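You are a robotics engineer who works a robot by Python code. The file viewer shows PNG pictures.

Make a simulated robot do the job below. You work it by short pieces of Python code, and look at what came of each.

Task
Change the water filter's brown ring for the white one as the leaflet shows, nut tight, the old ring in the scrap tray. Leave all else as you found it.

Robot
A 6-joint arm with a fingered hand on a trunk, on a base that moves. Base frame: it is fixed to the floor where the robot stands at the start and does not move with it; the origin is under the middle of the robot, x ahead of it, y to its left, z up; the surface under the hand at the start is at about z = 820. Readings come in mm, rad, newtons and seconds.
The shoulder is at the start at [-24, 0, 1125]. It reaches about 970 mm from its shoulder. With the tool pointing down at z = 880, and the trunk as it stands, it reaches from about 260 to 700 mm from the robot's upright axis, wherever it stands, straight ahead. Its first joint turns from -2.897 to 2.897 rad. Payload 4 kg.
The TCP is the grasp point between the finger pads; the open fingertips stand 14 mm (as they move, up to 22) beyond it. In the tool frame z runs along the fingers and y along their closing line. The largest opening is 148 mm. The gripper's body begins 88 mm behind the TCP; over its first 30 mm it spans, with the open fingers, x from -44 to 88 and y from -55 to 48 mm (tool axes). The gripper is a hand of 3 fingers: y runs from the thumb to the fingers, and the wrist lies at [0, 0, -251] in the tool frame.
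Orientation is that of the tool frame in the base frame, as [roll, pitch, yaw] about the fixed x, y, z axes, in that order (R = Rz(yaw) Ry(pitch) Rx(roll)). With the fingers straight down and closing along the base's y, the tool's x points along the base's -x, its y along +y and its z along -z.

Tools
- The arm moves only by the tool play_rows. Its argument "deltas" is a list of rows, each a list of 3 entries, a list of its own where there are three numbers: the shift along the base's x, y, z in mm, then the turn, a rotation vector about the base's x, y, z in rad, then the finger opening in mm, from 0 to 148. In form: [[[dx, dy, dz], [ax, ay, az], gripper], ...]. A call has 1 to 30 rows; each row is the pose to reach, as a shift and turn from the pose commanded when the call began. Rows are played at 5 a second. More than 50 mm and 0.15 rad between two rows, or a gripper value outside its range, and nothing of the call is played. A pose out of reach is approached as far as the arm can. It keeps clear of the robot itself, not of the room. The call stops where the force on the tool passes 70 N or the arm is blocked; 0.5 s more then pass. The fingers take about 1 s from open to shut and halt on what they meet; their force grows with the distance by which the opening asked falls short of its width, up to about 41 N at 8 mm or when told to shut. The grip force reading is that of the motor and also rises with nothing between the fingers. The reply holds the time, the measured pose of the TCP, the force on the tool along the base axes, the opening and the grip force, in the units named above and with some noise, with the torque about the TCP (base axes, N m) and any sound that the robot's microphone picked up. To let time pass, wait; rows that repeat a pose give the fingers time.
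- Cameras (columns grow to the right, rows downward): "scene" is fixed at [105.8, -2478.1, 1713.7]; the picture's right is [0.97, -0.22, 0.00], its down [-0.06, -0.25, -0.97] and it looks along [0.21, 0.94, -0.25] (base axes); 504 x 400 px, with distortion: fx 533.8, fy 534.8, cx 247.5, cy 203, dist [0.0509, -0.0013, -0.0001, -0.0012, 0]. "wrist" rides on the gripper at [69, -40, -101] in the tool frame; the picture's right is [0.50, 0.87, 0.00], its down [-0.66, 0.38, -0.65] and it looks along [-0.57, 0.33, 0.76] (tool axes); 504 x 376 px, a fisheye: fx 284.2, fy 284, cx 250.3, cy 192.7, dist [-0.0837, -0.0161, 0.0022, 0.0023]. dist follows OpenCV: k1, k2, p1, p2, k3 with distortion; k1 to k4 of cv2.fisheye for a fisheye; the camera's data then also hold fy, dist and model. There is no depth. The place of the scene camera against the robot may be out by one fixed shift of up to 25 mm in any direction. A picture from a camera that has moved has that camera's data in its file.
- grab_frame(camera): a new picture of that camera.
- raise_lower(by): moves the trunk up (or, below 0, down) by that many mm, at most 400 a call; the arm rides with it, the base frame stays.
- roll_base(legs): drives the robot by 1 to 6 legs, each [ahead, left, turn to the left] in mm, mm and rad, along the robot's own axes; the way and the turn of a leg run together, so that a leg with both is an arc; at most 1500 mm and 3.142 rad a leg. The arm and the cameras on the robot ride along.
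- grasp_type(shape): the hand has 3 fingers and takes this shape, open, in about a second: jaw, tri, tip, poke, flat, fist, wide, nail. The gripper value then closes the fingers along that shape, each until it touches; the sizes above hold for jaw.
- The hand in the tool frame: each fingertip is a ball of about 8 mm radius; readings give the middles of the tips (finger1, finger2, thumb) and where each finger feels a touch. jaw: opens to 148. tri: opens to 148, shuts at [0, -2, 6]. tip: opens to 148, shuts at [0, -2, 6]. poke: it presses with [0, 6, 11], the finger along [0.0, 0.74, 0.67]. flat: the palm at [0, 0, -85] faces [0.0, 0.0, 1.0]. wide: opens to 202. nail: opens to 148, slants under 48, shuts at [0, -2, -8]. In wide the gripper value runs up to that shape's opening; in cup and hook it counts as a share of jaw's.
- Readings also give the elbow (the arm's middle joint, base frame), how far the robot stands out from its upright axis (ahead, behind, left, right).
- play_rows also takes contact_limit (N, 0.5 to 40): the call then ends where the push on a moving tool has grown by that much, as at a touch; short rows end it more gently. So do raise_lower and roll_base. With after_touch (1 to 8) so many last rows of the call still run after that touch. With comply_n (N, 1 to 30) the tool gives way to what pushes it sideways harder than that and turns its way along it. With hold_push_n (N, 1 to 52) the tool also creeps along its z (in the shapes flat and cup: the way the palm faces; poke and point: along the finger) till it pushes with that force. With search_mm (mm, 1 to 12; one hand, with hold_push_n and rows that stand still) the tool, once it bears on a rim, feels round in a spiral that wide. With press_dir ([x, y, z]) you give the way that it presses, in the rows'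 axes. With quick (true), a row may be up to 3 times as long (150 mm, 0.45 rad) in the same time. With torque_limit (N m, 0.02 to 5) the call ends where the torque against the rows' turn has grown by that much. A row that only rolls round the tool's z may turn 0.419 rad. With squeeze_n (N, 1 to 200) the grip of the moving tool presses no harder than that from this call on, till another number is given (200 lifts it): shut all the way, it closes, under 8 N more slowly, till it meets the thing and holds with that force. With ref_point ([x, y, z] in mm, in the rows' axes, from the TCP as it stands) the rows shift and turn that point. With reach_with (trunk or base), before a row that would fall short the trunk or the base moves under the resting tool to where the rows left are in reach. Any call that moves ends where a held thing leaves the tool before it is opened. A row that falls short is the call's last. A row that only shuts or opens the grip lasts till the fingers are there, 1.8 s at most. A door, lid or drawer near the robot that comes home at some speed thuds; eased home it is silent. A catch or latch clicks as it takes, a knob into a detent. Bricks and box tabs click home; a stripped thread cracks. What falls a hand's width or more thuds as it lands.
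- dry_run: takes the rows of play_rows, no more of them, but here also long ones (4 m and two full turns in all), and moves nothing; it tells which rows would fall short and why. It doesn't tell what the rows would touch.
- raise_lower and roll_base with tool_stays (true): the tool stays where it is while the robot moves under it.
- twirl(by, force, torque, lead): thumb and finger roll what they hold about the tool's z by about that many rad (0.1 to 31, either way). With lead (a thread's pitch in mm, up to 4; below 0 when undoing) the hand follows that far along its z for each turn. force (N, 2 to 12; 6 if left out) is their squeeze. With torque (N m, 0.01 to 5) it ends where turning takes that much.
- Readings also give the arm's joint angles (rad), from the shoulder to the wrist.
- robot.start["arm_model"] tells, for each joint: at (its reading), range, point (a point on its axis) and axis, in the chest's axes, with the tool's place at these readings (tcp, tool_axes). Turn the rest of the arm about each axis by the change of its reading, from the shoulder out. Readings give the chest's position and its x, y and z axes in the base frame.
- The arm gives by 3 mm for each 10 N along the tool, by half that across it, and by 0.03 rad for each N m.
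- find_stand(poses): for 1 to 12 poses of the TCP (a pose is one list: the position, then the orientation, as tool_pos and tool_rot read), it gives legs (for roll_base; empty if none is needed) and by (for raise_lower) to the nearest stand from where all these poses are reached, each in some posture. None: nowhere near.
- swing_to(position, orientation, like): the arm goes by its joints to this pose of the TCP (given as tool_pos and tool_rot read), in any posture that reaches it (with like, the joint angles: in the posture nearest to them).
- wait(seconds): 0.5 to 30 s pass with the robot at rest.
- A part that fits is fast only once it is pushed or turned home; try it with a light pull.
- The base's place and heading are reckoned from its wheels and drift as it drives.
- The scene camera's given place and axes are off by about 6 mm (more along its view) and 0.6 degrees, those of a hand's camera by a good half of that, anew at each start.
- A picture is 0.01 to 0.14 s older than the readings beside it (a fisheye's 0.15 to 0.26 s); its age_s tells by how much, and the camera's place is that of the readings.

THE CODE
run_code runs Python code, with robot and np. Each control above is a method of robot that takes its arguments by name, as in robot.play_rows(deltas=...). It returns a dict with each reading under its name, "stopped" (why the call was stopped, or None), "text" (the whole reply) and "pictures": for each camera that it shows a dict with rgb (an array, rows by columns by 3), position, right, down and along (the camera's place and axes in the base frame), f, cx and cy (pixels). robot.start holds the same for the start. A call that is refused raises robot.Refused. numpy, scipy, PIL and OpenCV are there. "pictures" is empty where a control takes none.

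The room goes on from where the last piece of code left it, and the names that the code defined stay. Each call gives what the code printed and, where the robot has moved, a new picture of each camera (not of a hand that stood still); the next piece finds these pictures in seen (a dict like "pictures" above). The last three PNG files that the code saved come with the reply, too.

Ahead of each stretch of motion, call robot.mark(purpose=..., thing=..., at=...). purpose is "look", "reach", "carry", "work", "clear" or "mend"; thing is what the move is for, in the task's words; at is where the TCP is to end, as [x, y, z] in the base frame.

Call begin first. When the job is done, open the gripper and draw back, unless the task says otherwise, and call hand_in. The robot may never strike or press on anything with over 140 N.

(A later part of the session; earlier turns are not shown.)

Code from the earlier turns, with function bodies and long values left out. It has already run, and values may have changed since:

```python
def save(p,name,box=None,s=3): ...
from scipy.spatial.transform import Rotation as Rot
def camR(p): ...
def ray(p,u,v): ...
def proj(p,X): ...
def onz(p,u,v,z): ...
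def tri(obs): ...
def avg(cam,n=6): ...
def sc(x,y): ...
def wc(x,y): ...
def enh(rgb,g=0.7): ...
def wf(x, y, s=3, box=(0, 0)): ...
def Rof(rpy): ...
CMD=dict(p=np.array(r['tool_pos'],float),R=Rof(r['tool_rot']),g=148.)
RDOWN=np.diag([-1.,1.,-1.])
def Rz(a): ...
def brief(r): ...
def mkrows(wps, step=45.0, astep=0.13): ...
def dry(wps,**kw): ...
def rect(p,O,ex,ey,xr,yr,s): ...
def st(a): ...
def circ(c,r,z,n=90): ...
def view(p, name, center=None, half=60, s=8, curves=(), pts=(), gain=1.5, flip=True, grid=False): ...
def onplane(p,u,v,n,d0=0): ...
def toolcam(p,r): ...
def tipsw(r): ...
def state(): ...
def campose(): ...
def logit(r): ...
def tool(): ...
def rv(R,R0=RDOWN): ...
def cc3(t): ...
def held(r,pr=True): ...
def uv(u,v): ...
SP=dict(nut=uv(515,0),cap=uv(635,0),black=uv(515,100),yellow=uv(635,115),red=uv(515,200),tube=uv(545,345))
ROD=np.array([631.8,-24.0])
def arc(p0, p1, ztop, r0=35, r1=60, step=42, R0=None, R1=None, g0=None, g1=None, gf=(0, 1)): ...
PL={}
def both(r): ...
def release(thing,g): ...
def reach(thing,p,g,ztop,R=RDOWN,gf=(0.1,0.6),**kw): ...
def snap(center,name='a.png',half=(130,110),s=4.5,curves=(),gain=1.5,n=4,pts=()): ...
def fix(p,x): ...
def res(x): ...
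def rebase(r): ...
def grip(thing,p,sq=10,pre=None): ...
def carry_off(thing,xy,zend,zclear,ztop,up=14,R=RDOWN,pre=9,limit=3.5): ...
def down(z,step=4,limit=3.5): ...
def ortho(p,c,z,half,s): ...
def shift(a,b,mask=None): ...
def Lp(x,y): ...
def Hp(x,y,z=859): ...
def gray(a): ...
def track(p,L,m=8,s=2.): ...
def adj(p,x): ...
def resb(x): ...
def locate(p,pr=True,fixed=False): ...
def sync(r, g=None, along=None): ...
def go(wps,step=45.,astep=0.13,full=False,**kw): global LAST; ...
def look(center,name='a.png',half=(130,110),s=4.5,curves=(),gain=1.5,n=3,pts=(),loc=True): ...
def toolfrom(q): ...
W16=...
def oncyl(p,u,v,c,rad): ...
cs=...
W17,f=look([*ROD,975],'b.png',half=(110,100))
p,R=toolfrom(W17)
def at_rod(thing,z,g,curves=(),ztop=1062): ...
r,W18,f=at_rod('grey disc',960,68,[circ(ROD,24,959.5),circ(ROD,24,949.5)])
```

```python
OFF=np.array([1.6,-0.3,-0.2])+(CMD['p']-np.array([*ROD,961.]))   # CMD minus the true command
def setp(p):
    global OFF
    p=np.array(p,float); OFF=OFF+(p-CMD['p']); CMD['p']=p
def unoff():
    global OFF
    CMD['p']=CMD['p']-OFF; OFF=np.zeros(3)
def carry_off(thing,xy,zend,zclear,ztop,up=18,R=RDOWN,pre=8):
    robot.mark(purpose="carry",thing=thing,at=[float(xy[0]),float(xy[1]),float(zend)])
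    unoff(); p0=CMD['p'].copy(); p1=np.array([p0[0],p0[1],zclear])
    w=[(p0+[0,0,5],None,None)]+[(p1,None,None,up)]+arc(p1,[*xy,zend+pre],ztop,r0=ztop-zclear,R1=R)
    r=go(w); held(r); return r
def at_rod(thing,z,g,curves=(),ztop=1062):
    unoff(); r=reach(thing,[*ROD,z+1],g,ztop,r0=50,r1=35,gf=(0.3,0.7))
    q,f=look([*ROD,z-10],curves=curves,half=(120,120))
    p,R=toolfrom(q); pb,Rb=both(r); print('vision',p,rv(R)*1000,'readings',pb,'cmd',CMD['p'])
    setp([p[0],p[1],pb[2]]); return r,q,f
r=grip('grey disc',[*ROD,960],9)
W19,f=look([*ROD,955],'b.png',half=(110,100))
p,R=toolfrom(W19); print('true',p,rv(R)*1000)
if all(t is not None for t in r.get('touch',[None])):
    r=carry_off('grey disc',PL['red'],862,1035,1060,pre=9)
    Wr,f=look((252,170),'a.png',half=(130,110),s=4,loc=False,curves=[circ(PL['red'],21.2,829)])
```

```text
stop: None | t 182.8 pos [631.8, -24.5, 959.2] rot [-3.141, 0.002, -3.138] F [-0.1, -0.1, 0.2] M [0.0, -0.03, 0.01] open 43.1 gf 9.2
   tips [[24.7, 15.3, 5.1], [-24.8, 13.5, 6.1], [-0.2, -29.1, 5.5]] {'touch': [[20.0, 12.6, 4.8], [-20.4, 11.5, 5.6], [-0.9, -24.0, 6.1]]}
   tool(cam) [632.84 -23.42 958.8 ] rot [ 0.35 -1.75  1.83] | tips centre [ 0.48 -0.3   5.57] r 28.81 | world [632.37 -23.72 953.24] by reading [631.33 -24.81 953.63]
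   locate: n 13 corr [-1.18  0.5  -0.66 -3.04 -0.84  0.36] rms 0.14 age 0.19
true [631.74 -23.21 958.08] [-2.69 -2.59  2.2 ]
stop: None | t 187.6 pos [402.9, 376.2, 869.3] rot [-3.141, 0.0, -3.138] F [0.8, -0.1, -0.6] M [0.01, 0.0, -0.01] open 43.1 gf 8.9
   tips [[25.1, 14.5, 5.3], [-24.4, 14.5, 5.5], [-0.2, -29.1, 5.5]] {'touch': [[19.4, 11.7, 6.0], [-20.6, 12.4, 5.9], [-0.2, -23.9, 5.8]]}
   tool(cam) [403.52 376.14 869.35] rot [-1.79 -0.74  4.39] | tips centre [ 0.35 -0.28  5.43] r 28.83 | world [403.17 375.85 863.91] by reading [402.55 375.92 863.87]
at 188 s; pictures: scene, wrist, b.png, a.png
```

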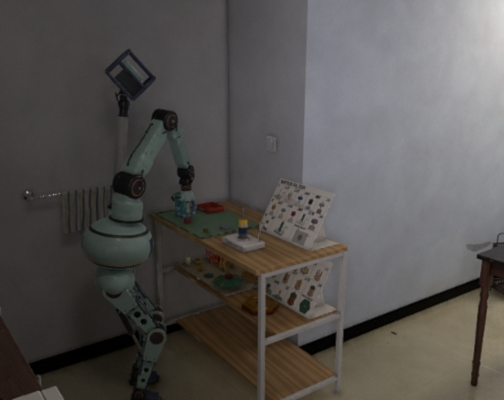

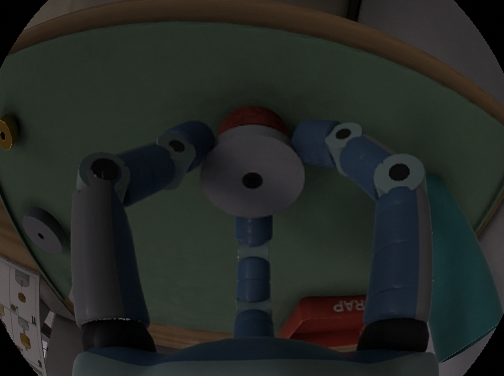

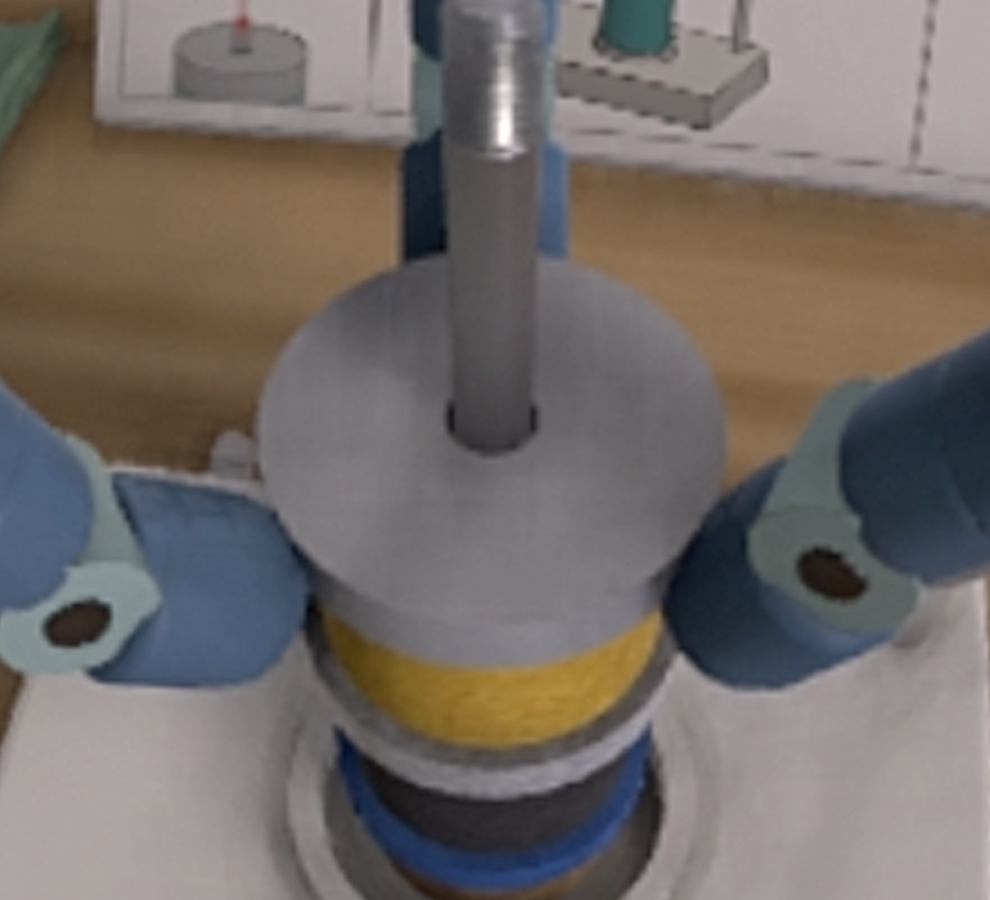

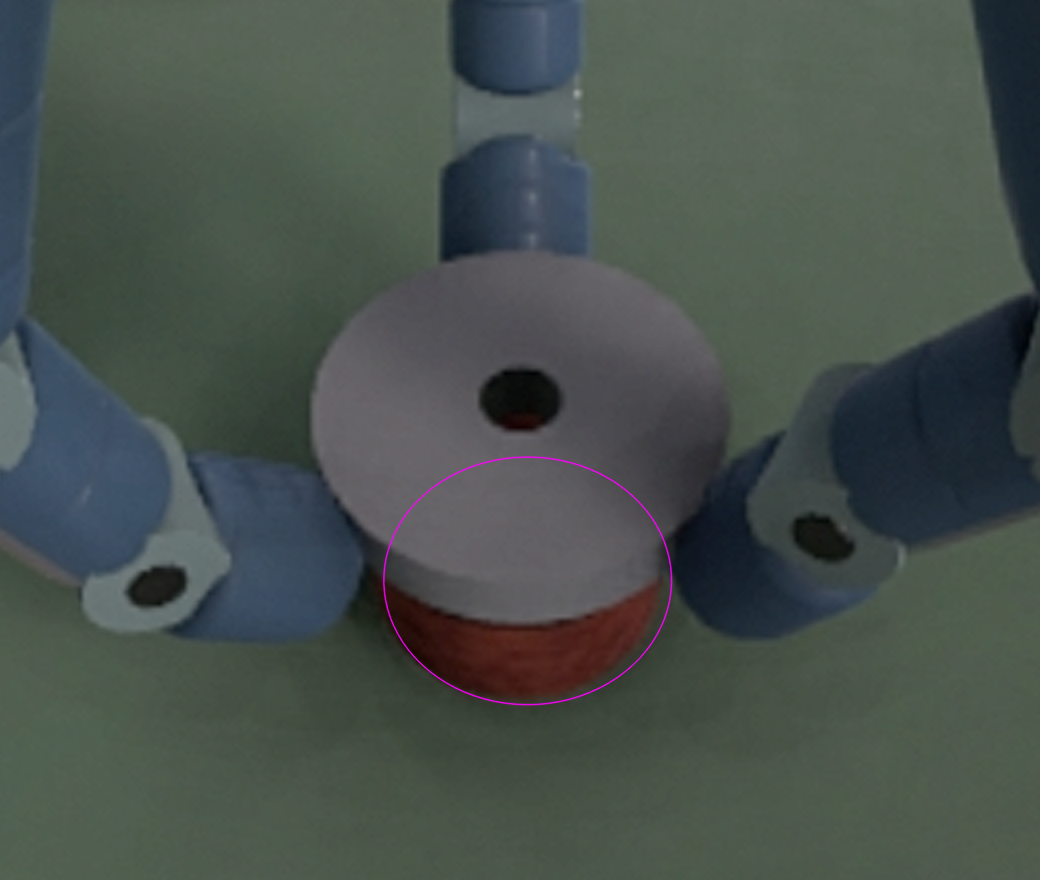

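```python
def down(z,step=4,limit=3.5,dxy=(0,0)):
    p=CMD['p']; w=[]
    if np.hypot(*dxy)>0: w=[([p[0]+dxy[0],p[1]+dxy[1],p[2]-3],None,None,5)]
    r=go(w+[([p[0]+dxy[0],p[1]+dxy[1],z],None,None)],step=step,contact_limit=limit); held(r); return r
r=down(854,dxy=(2.2,0.8))
if r['stopped']:
    PL['g7']=held(r,False); ZG7=both(r)[0][2]
    release('grey disc',66)
    Wg7,f=look((252,170),'b.png',half=(130,110),s=4,loc=False)
    r,W20,f=at_rod('yellow ring',947,64,[circ(ROD,21.2,949.5),circ(ROD,24,924)])
```

```text
stop: stopped in row 5: the force on the tool changed by as much as was asked; the commanded pose now lies on the row's line, as far along as the tool got | t 189.2 pos [405.6, 375.5, 856.7] rot [-3.141, 0.002, -3.138] F [-0.2, -0.1, 0.9] M [0.0, 0.05, -0.01] open 43.0 gf 9.3
   tips [[25.1, 14.5, 5.3], [-24.4, 14.5, 5.5], [-0.2, -29.1, 5.5]] {'touch': [[20.2, 12.2, 6.2], [-21.0, 11.6, 5.8], [0.2, -23.7, 6.1]]}
   tool(cam) [404.91 376.96 856.42] rot [-0.74  0.31  2.35] | tips centre [ 0.35 -0.28  5.43] r 28.83 | world [404.56 376.67 850.99] by reading [405.26 375.22 851.27]
stop: None | t 190.4 pos [405.6, 375.5, 856.3] rot [-3.141, 0.002, -3.138] F [-0.3, 0.0, 0.4] M [-0.02, -0.02, 0.0] open 66.3 gf 0.1
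   tips [[35.1, 20.6, 5.9], [-36.5, 19.3, 5.8], [0.4, -41.3, 6.2]] {'mean force': [0.07, -0.01, 0.64]}
stop: None | t 194.8 pos [631.4, -23.9, 948.9] rot [3.141, 0.0, -3.138] F [0.6, -0.9, 0.0] M [-0.02, 0.01, 0.01] open 65.2 gf 0.2
   tips [[35.1, 20.6, 5.9], [-34.5, 20.0, 6.6], [0.4, -39.6, 6.5]] {}
   tool(cam) [632.16 -23.93 949.98] rot [ 2.22 -0.62  3.21] | tips centre [0.47 0.46 6.33] r 40.06 | world [631.69 -23.46 943.64] by reading [630.93 -23.44 942.57]
   locate: n 16 corr [ 0.32  0.12  1.18 -3.89  1.08 -0.42] rms 0.16 age 0.183
vision [632.39 -24.24 950.92] [-1.67  0.47  2.8 ] readings [631.78 -23.91 949.44] cmd [631.8 -24.  948. ]
at 195 s; pictures: scene, wrist, b.png, a.png
```

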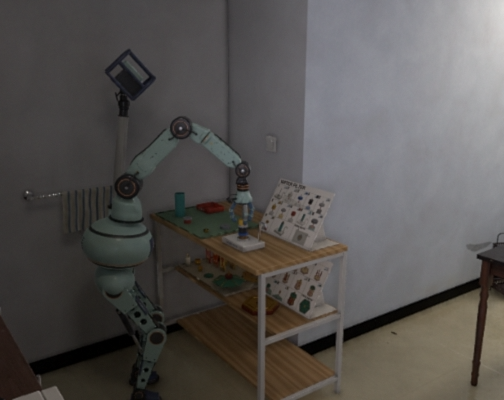

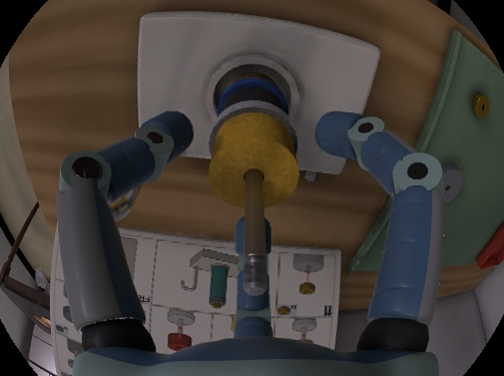

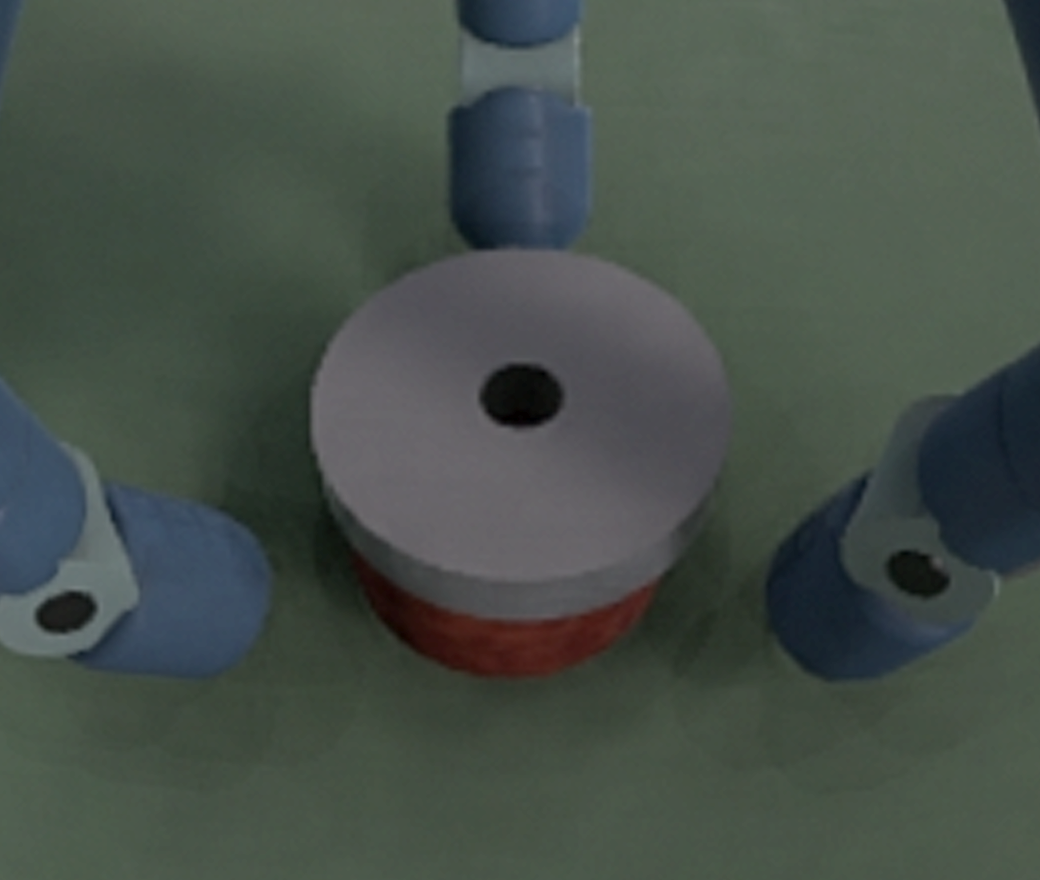

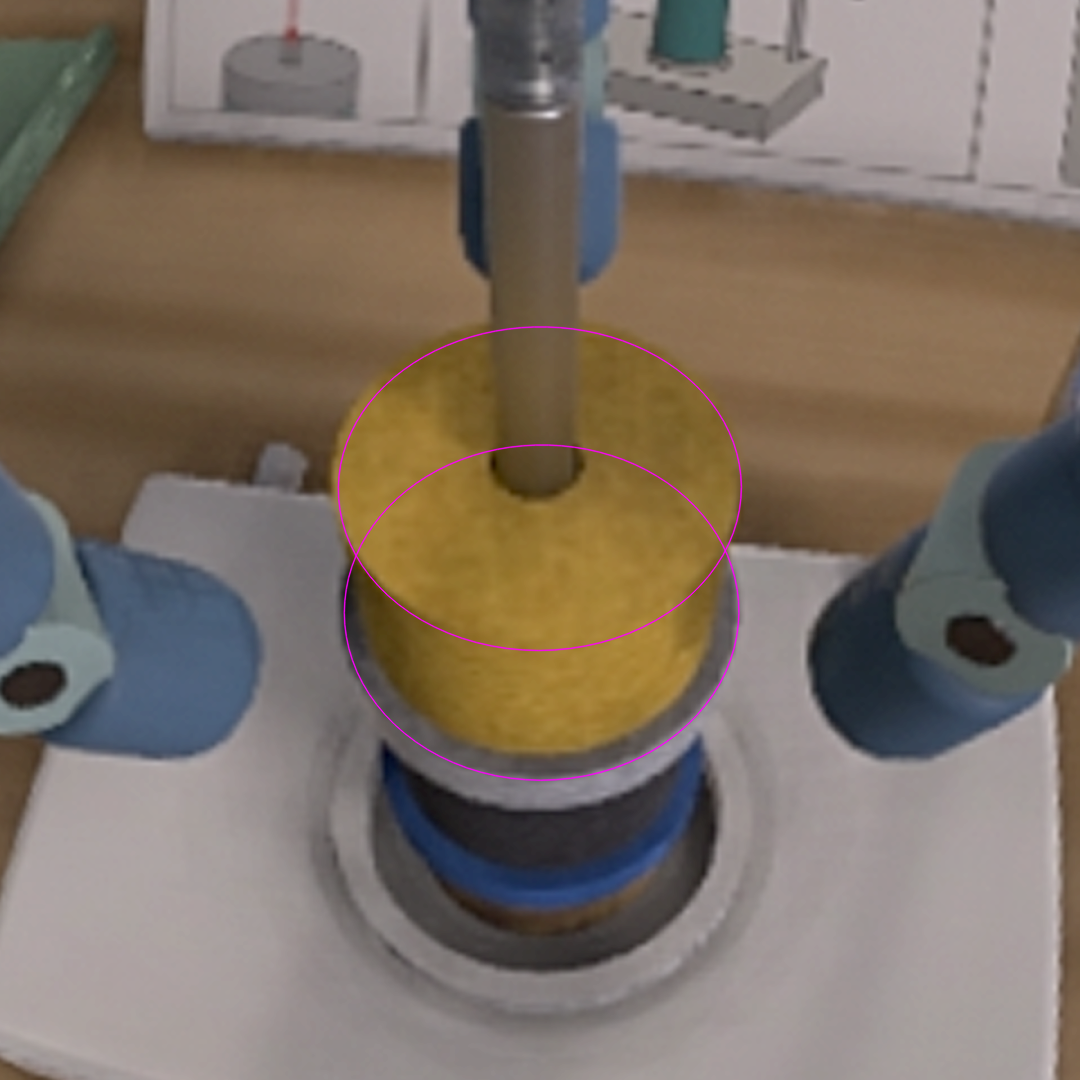

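```python
r=grip('yellow ring',[*ROD,947.5],9)
W21,f=look([*ROD,945],'b.png',half=(110,100))
p,R=toolfrom(W21); print('true',p,rv(R)*1000)
if all(t is not None for t in r.get('touch',[None])):
    r=carry_off('yellow ring',SP['yellow'],851,1042,1062,pre=8)
    r=down(843)
    Wy,f=look((252,170),'a.png',half=(130,110),s=4,loc=False)
```

```text
stop: None | t 196.5 pos [632.3, -23.3, 948.8] rot [-3.141, 0.002, -3.138] F [-0.3, -0.6, -0.3] M [-0.01, 0.04, 0.03] open 39.8 gf 6.1
   tips [[23.5, 13.5, 5.9], [-22.1, 13.0, 5.2], [-0.1, -27.1, 5.3]] {'touch': [[17.4, 10.2, 5.2], [-17.2, 10.6, 4.9], [-0.4, -21.2, 5.0]]}
   tool(cam) [632.68 -23.53 946.69] rot [-1.87  0.55  1.92] | tips centre [ 0.85 -0.49  5.47] r 26.62 | world [631.83 -24.03 941.22] by reading [631.46 -23.8  943.33]
   locate: n 13 corr [-0.75 -0.01  0.42 -0.39 -3.26  0.6 ] rms 0.08 age 0.198
true [632.25 -23.54 947.32] [-2.26 -2.7   2.51]
stop: None | t 201.4 pos [549.0, 344.4, 861.4] rot [-3.141, 0.0, -3.138] F [0.2, 0.2, 0.6] M [-0.02, -0.01, -0.01] open 37.4 gf 5.7
   tips [[21.7, 12.7, 5.7], [-23.1, 13.4, 6.4], [-0.4, -25.8, 5.6]] {'touch': [[16.3, 11.1, 5.9], [-16.7, 11.2, 5.8], [0.9, -20.4, 6.0]]}
   tool(cam) [548.83 342.96 860.04] rot [-0.83 -0.53  1.2 ] | tips centre [-0.9   0.08  5.9 ] r 25.89 | world [549.73 343.04 854.14] by reading [549.9  344.48 855.5 ]
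stop: stopped in row 4: the force on the tool changed by as much as was asked; the commanded pose now lies on the row's line, as far along as the tool got | t 202.8 pos [548.7, 342.2, 850.6] rot [3.141, 0.002, -3.138] F [0.4, 0.1, 0.8] M [0.03, 0.02, -0.01] open 38.5 gf 7.6
   tips [[23.2, 13.6, 6.1], [-21.3, 12.8, 4.7], [-0.1, -25.2, 5.1]] {'touch': [[17.6, 10.1, 6.7], [-17.0, 10.0, 5.0], [-0.1, -19.8, 4.7]]}
   tool(cam) [547.8  342.56 850.3 ] rot [ 0.27 -0.6   2.64] | tips centre [1.18 0.43 5.3 ] r 25.66 | world [546.62 342.99 845.  ] by reading [547.53 342.63 845.3 ]
at 203 s; pictures: scene, wrist, b.png, a.png
```

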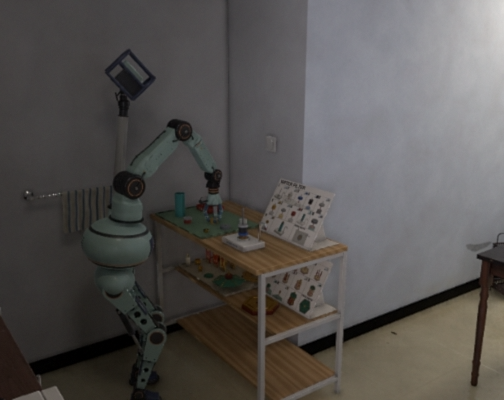

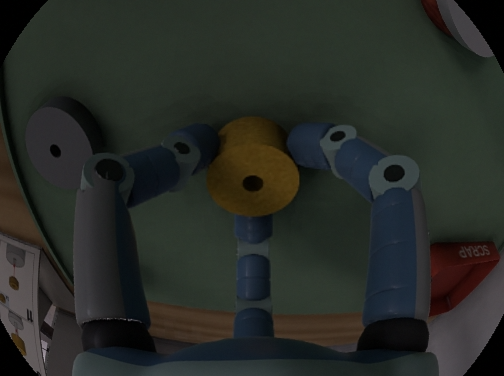

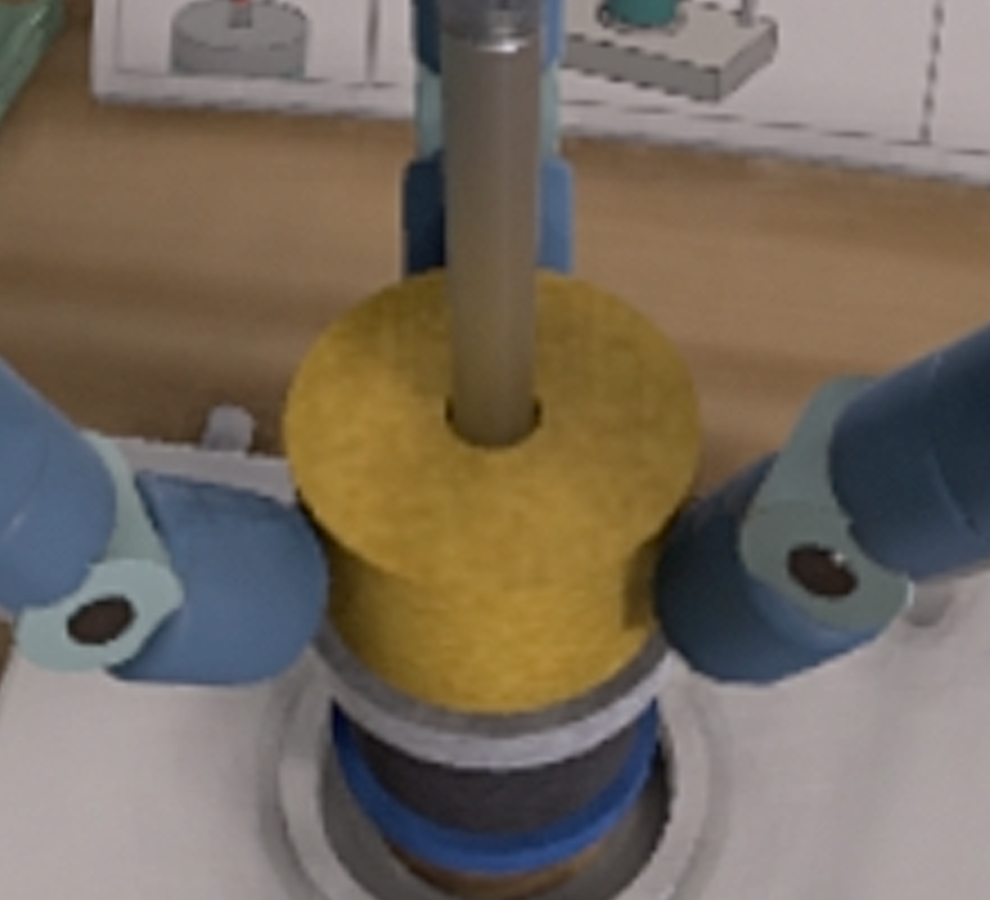

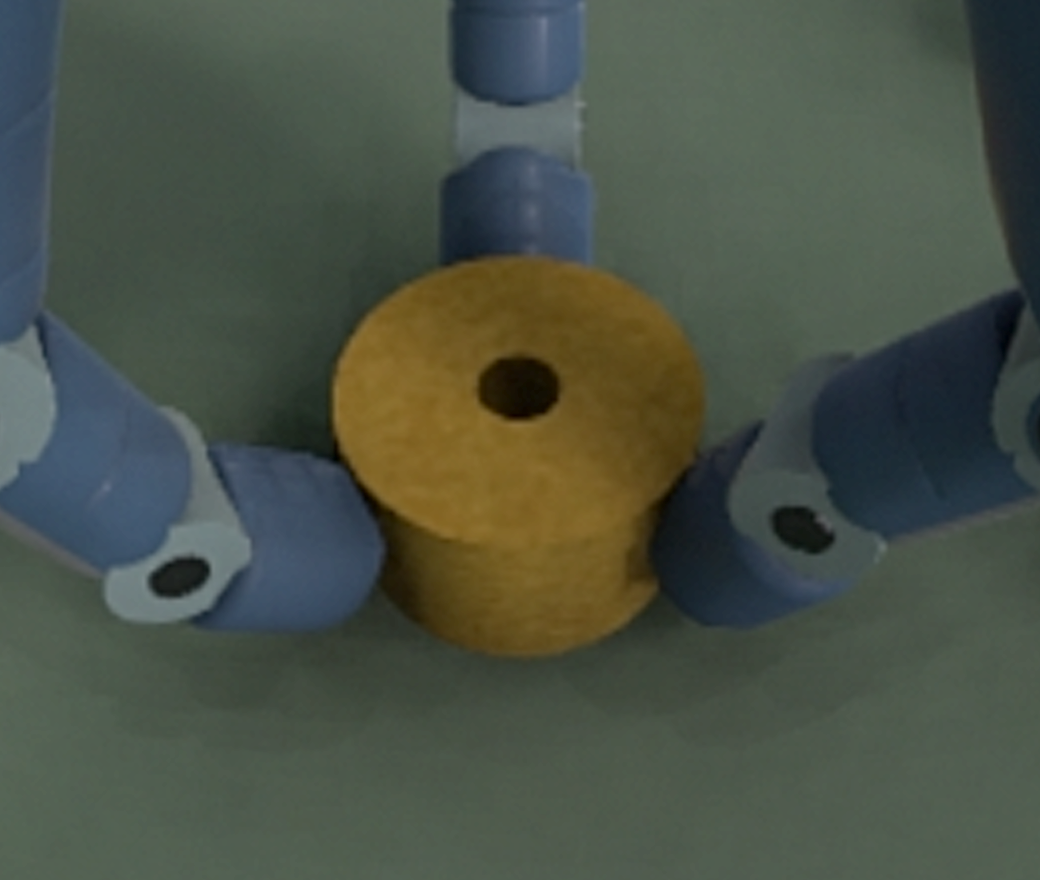

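```python
PL['yellow']=held(r,False)[:2]
release('yellow ring',60)
r,W22,f=at_rod('grey disc',936,66,[circ(ROD,24,924),circ(ROD,24,914)])
f=view(W22,'b.png',[*ROD,1005],(130,60),5,curves=[circ(ROD,3.9,1010)])
```

```text
stop: None | t 203.9 pos [548.7, 342.2, 850.4] rot [-3.141, 0.002, -3.138] F [-0.5, -0.1, 0.0] M [0.0, 0.0, 0.02] open 61.4 gf 0.2
   tips [[32.7, 19.0, 5.4], [-32.5, 18.7, 6.3], [0.1, -37.6, 5.1]] {'mean force': [-0.04, 0.02, 0.44]}
stop: None | t 207.9 pos [629.6, -23.5, 935.0] rot [3.141, 0.0, -3.138] F [-0.2, -0.7, -0.7] M [-0.02, 0.02, -0.01] open 66.3 gf 0.1
   tips [[35.5, 19.4, 6.3], [-35.2, 21.9, 5.5], [-0.6, -40.7, 4.7]] {}
   tool(cam) [630.17 -23.14 936.21] rot [2.19 0.   4.47] | tips centre [-0.57  0.18  5.5 ] r 40.88 | world [630.74 -22.95 930.71] by reading [630.17 -23.32 929.5 ]
   locate: n 15 corr [-0.16  0.69  0.44 -4.09 -0.01 -1.53] rms 0.17 age 0.174
vision [630.07 -22.98 936.48] [-1.91 -0.    2.95] readings [629.88 -23.32 935.6 ] cmd [631.8 -24.  937. ]
at 208 s; pictures: scene, wrist, a.png, b.png
```

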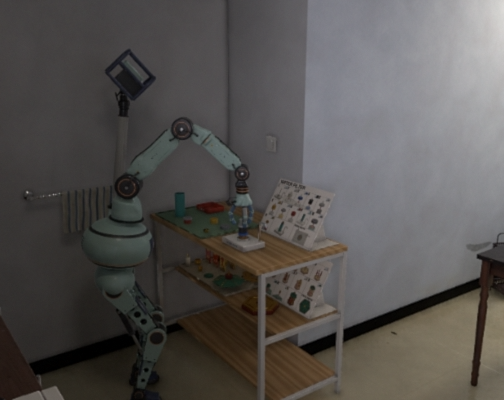

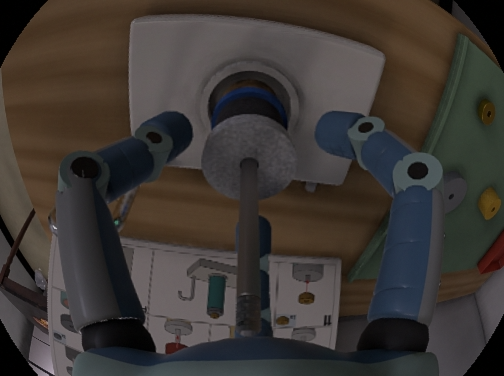

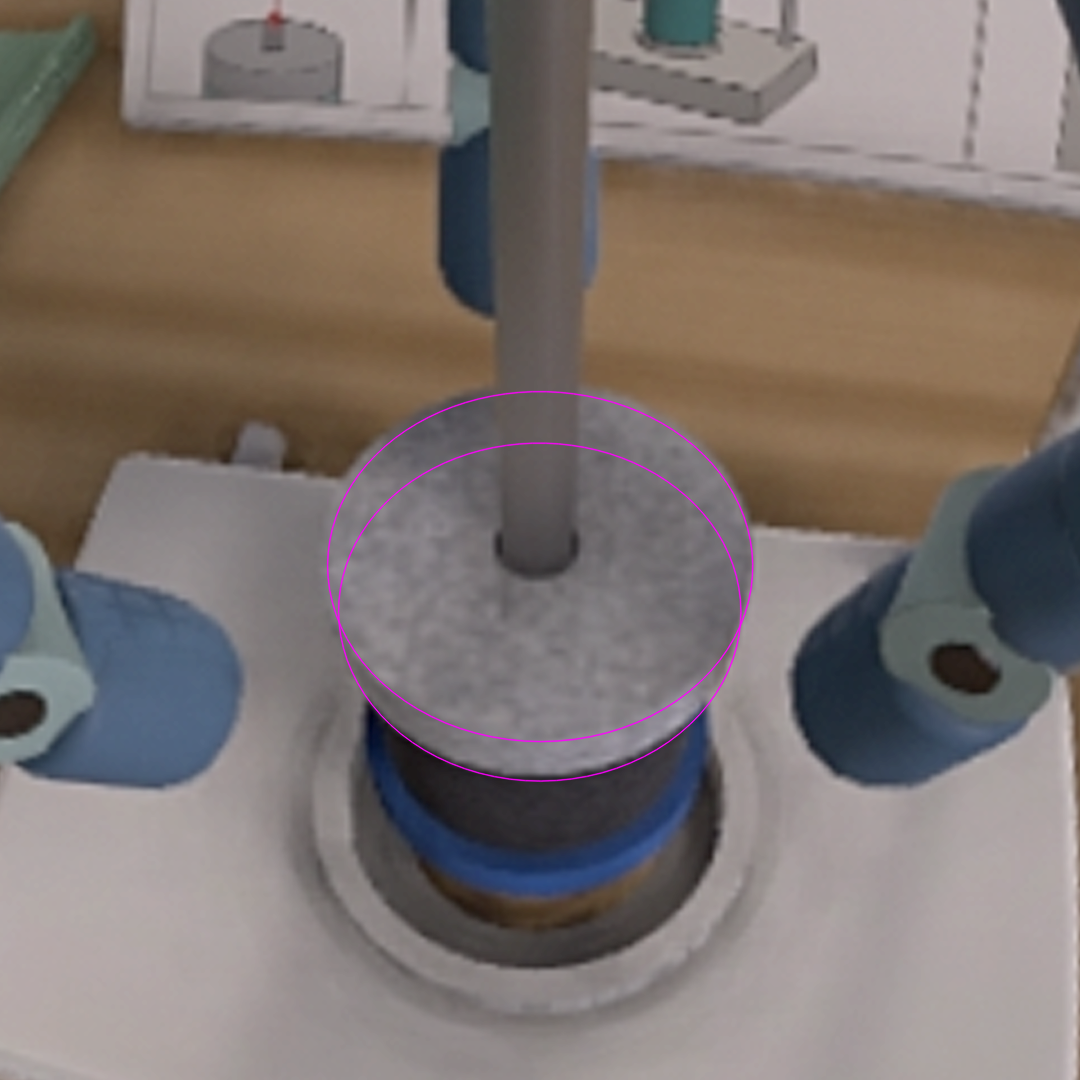

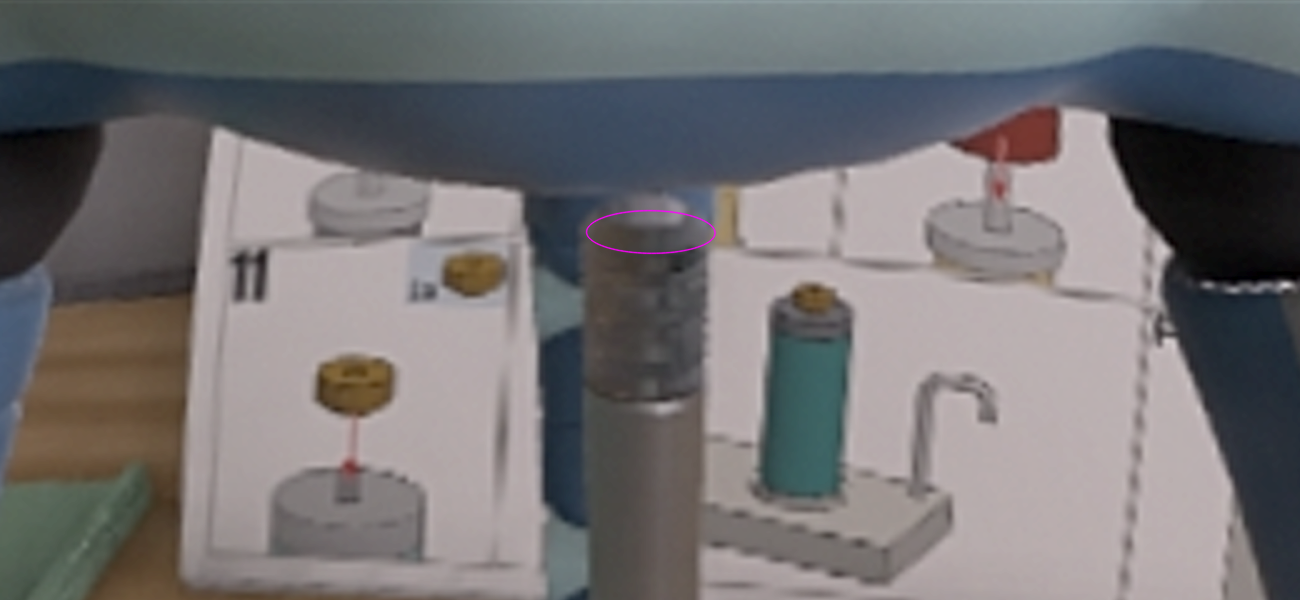

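```python
robot.mark(purpose="reach",thing="grey disc",at=[*map(float,ROD),926.5])
r=go([([ROD[0],ROD[1]+0.2,931],None,62,6),([ROD[0],ROD[1]+0.2,926.3],None,62,2.5)],contact_limit=3); held(r)
W23,f=look([*ROD,925],half=(120,120),curves=[circ(ROD,24,924.7)])
p,R=toolfrom(W23); print('true',p,rv(R)*1000,CMD['p'])
```

```text
stop: None | t 208.9 pos [632.6, -23.2, 927.6] rot [-3.141, 0.0, -3.138] F [-0.1, 1.0, -0.6] M [0.03, -0.04, -0.01] open 61.0 gf 0.0
   tips [[33.4, 19.1, 5.7], [-32.8, 18.5, 6.0], [0.2, -38.7, 6.7]] {}
   tool(cam) [632.74 -24.34 927.6 ] rot [-0.67 -1.45  3.83] | tips centre [ 0.47 -0.42  6.13] r 38.28 | world [632.28 -24.77 921.46] by reading [632.13 -23.63 921.47]
   locate: n 12 corr [-0.51  0.47 -0.92 -0.33 -0.11 -1.08] rms 0.09 age 0.173
true [632.29 -23.98 926.67] [-1.   -1.56  2.74] [631.8 -23.8 926.3]
at 209 s; pictures: scene, wrist, a.png
```

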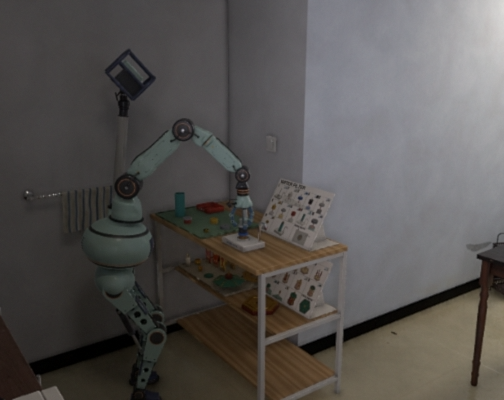

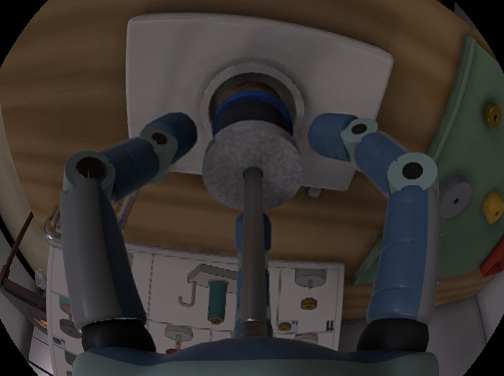

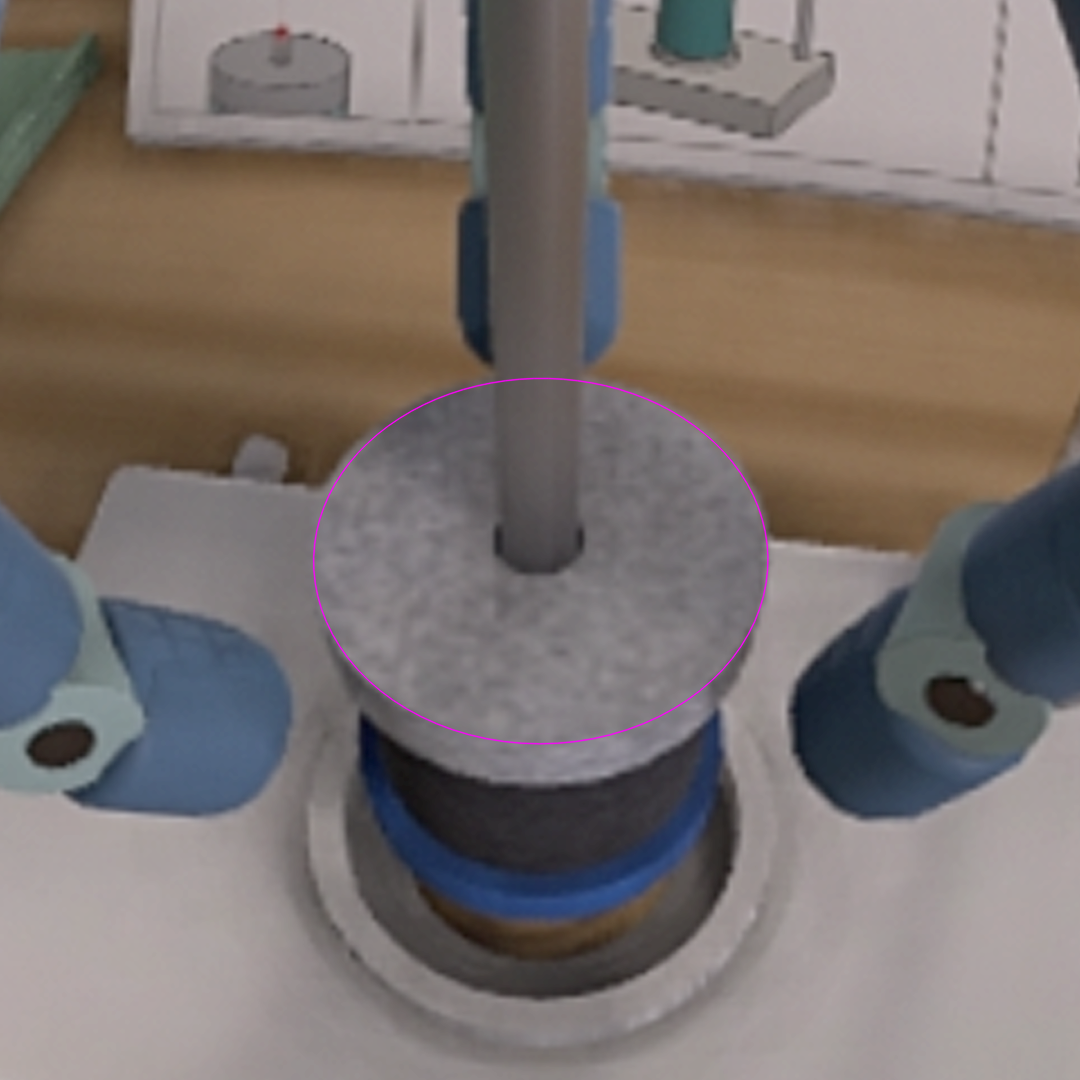

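```python
r=go([(None,None,0)],squeeze_n=8); held(r)
W24,f=look([*ROD,920],'b.png',half=(110,100))
p,R=toolfrom(W24); print('true',p,rv(R)*1000)
if all(t is not None for t in r.get('touch',[None])):
    r=carry_off('grey disc',PL['yellow'],864,1038,1060,pre=8,up=20)
    Wr,f=look((252,170),'a.png',half=(130,110),s=4,loc=False,curves=[circ(PL['yellow'],21.2,828)])
    print(PL['yellow'])
```

```text
stop: None | t 210.2 pos [632.6, -23.3, 927.7] rot [-3.141, 0.002, -3.138] F [-0.2, -1.1, -0.5] M [0.01, 0.03, -0.01] open 42.6 gf 7.7
   tips [[26.0, 13.7, 5.3], [-24.7, 15.3, 5.4], [-0.8, -28.7, 6.0]] {'mean force': [0.15, 0.18, 0.25], 'touch': [[20.0, 12.7, 5.7], [-19.9, 12.5, 6.3], [0.0, -23.3, 5.9]]}
   tool(cam) [632.77 -24.32 927.72] rot [-0.68 -1.81  3.77] | tips centre [0.2  0.34 5.57] r 29.05 | world [632.58 -23.99 922.15] by reading [632.41 -22.97 922.13]
   locate: n 12 corr [-0.44  0.3  -1.19 -1.13 -0.78 -1.22] rms 0.24 age 0.206
true [632.47 -24.22 926.54] [-1.81 -2.59  2.55]
stop: None | t 215.1 pos [546.2, 341.5, 872.9] rot [-3.141, 0.0, -3.138] F [0.2, -0.3, -0.2] M [0.0, -0.01, -0.02] open 42.4 gf 8.0
   tips [[26.0, 13.7, 5.3], [-26.0, 14.1, 5.7], [-0.1, -27.7, 6.3]] {'touch': [[18.7, 13.2, 5.6], [-21.3, 12.1, 5.7], [0.7, -23.6, 5.7]]}
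   tool(cam) [546.62 341.38 872.94] rot [-1.97  0.02  2.83] | tips centre [-0.1   1.23  5.77] r 28.93 | world [546.71 342.6  867.17] by reading [546.29 342.72 867.13]
[546.64 342.98]
at 215 s; pictures: scene, wrist, b.png, a.png
```

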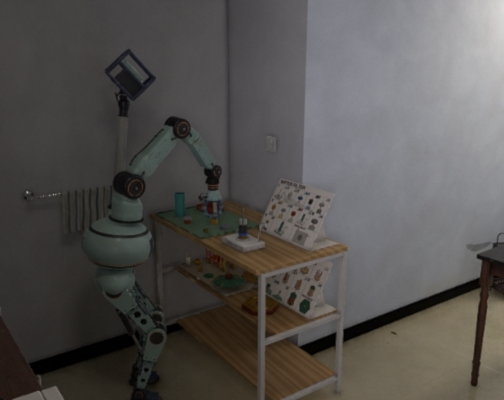

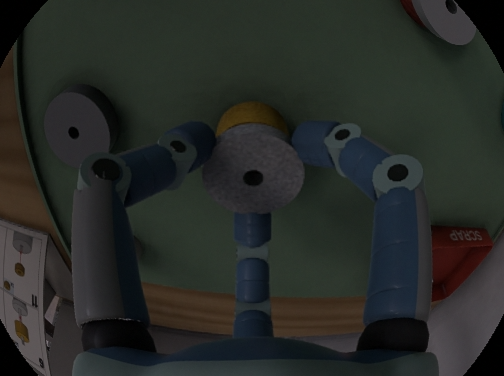

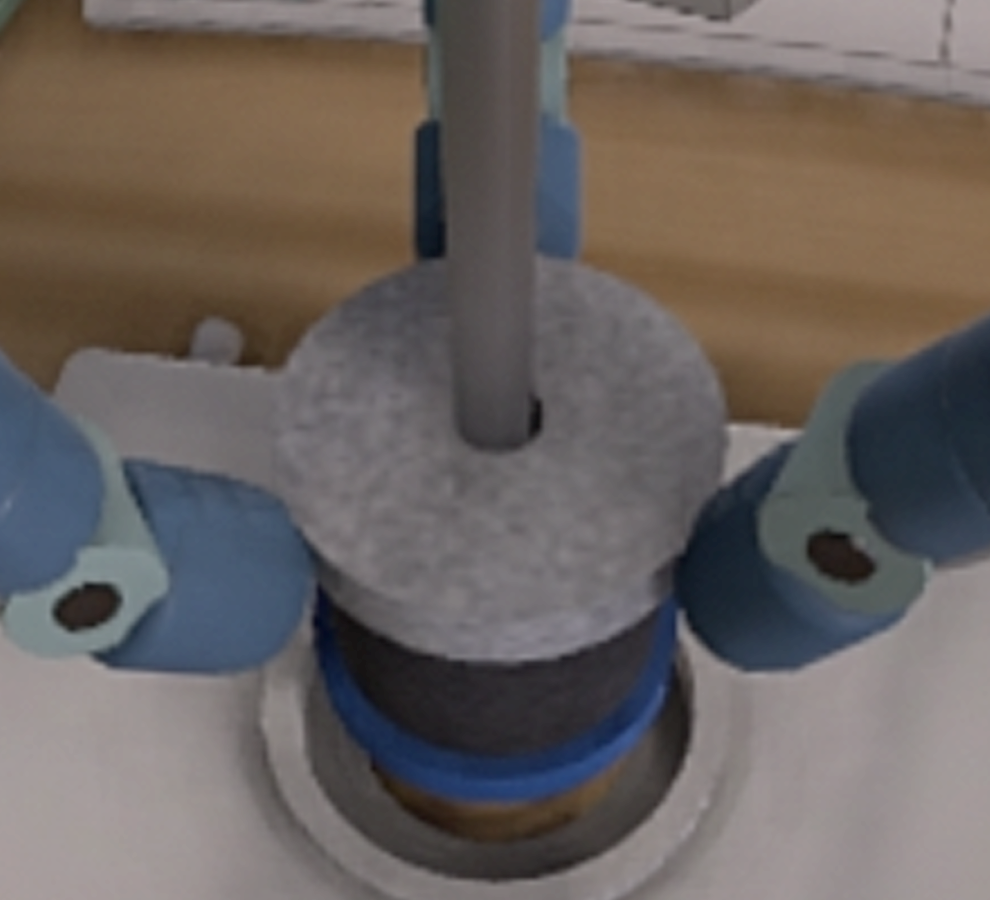

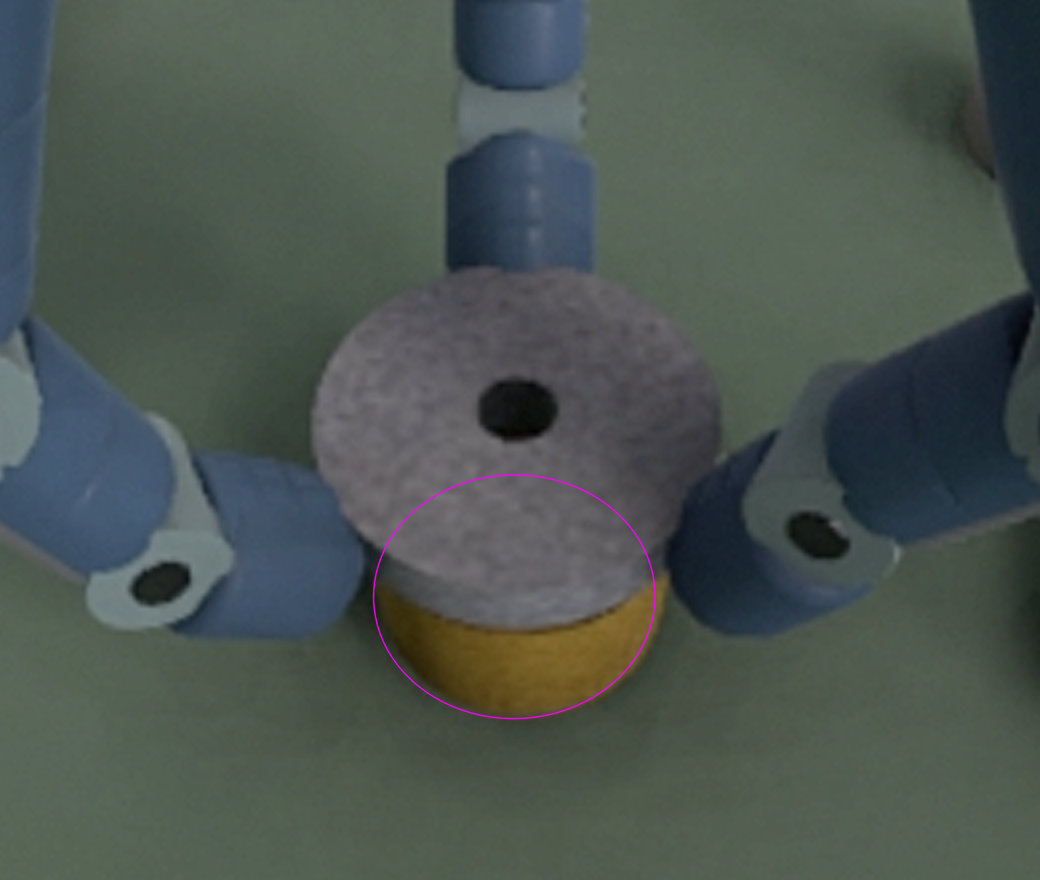

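```python
r=down(855,dxy=(0.6,0))
def Rx(a): return Rot.from_rotvec([a,0,0]).as_matrix()
def pinchpose(xy,z,deg,c):
    R=Rx(np.radians(deg))@RDOWN; return np.array([xy[0],xy[1],z])-R@np.array([0,c,5.5]),R
if r['stopped']:
    PL['g5']=held(r,False); ZG5=both(r)[0][2]
    release('grey disc',66)
    Wg5,f=look((252,170),'b.png',half=(130,110),s=4,loc=False)
    unoff(); pT,RT=pinchpose(ROD,927,17,17)
    print(pT); dry([(pT,RT,70),(pT-[0,0,60],RT,70),(pT+[0,0,130],RT,70)])
```

```text
stop: stopped in row 4: the force on the tool changed by as much as was asked; the commanded pose now lies on the row's line, as far along as the tool got | t 216.4 pos [546.8, 340.9, 864.1] rot [3.141, 0.002, -3.138] F [0.8, 0.0, 0.9] M [0.03, 0.01, -0.02] open 42.2 gf 8.0
   tips [[26.0, 13.7, 5.3], [-25.0, 15.1, 6.5], [-0.1, -27.7, 6.3]] {'touch': [[19.6, 13.6, 6.1], [-19.9, 13.4, 6.2], [0.2, -22.4, 5.7]]}
   tool(cam) [547.07 342.34 863.69] rot [-0.45 -1.2   1.93] | tips centre [0.13 1.08 6.03] r 28.78 | world [546.94 343.41 857.66] by reading [546.67 341.98 858.07]
stop: None | t 217.7 pos [546.6, 340.9, 863.6] rot [-3.141, 0.002, -3.138] F [-0.4, 0.1, -0.5] M [0.02, -0.03, -0.02] open 66.5 gf 0.0
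   tips [[35.5, 20.1, 5.9], [-36.1, 21.8, 6.0], [0.3, -40.9, 5.9]] {'mean force': [0.17, 0.1, 0.68]}
[631.8  -41.87 927.29]
every row is in reach
fingertips at the last pose, as now bent (base frame): [[595.0, -21.0, 1057.0], [667.0, -20.0, 1058.0], [631.0, -79.0, 1040.0]]
at 218 s; pictures: scene, wrist, b.png
```

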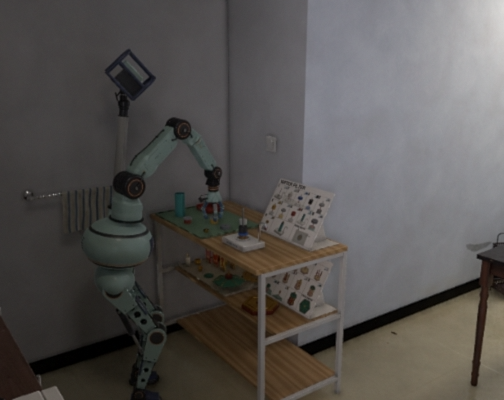

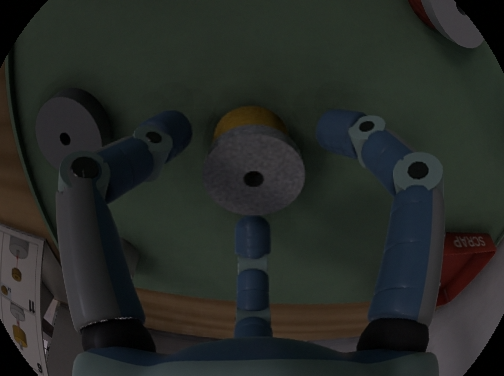

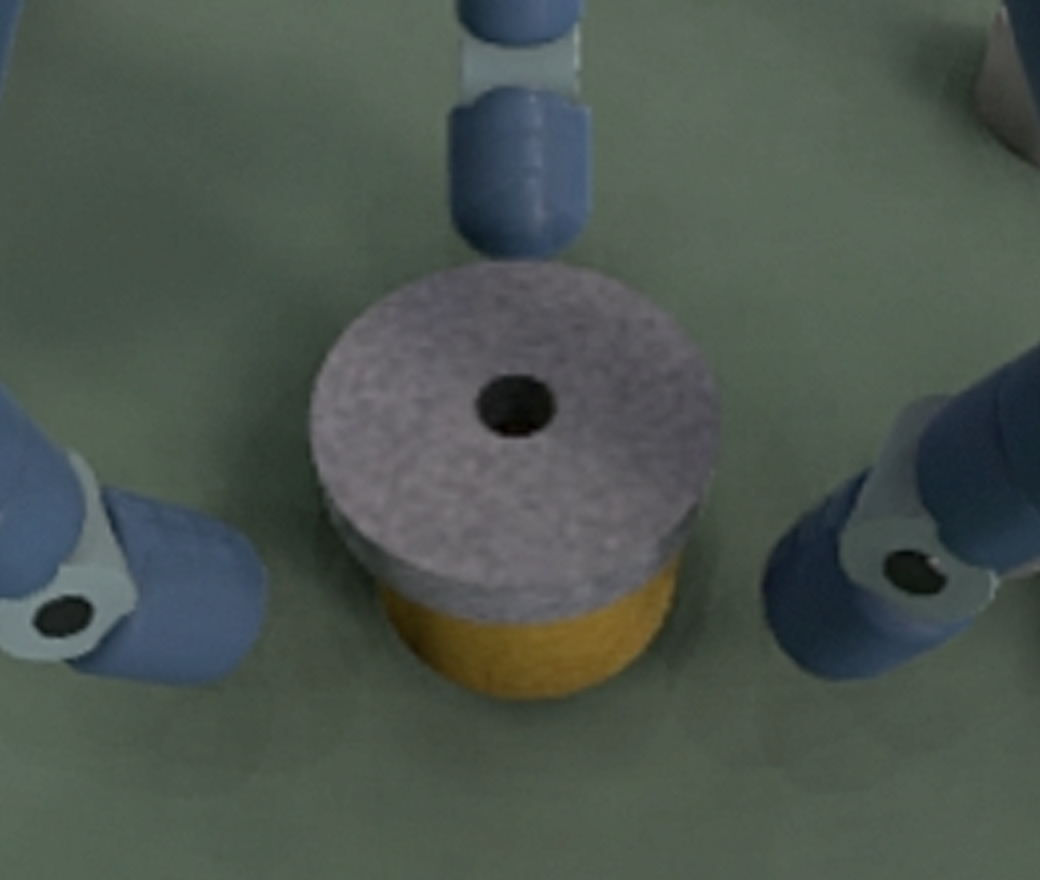

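```python
r=reach('black ring',pT,70,1068,R=RT,r0=50,r1=30,gf=(0.3,0.7))
W25,f=look((252,188),half=(252,188),s=2.8,curves=[circ(ROD,21.2,915),circ(ROD,3.9,1011)])
p,R=toolfrom(W25); print('vision',p,rv(R,RT)*1000,'readings',both(r)[0],'cmd',CMD['p'])
print('rod top in tool',R.T@(np.array([*ROD,1011.3])-p),'pinch point',p+R@[0,17,5.5])
```

```text
stop: None | t 221.9 pos [628.9, -43.4, 928.3] rot [2.851, 0.002, -3.14] F [0.4, -0.8, -0.9] M [0.03, -0.02, 0.05] open 69.6 gf 0.1
   tips [[37.2, 21.3, 5.7], [-36.4, 20.8, 6.2], [0.0, -42.7, 6.2]] {}
   tool(cam) [630.91 -42.7  929.12] rot [292.3   -2.45   3.6 ] | tips centre [ 0.54 -0.21  6.03] r 42.5 | world [630.38 -41.16 923.28] by reading [628.36 -41.87 922.46]
   locate: n 9 corr [ 0.52 -0.2  -0.96  0.69  1.76  0.26] rms 0.18 age 0.181
vision [631.25 -42.82 928.08] [-3.72 -1.19  3.45] readings [629.9  -43.05 928.71] cmd [631.8  -41.87 927.29]
rod top in tool [ -0.71  42.05 -74.23] pinch point [631.19 -24.96 927.73]
at 222 s; pictures: scene, wrist, a.png
```

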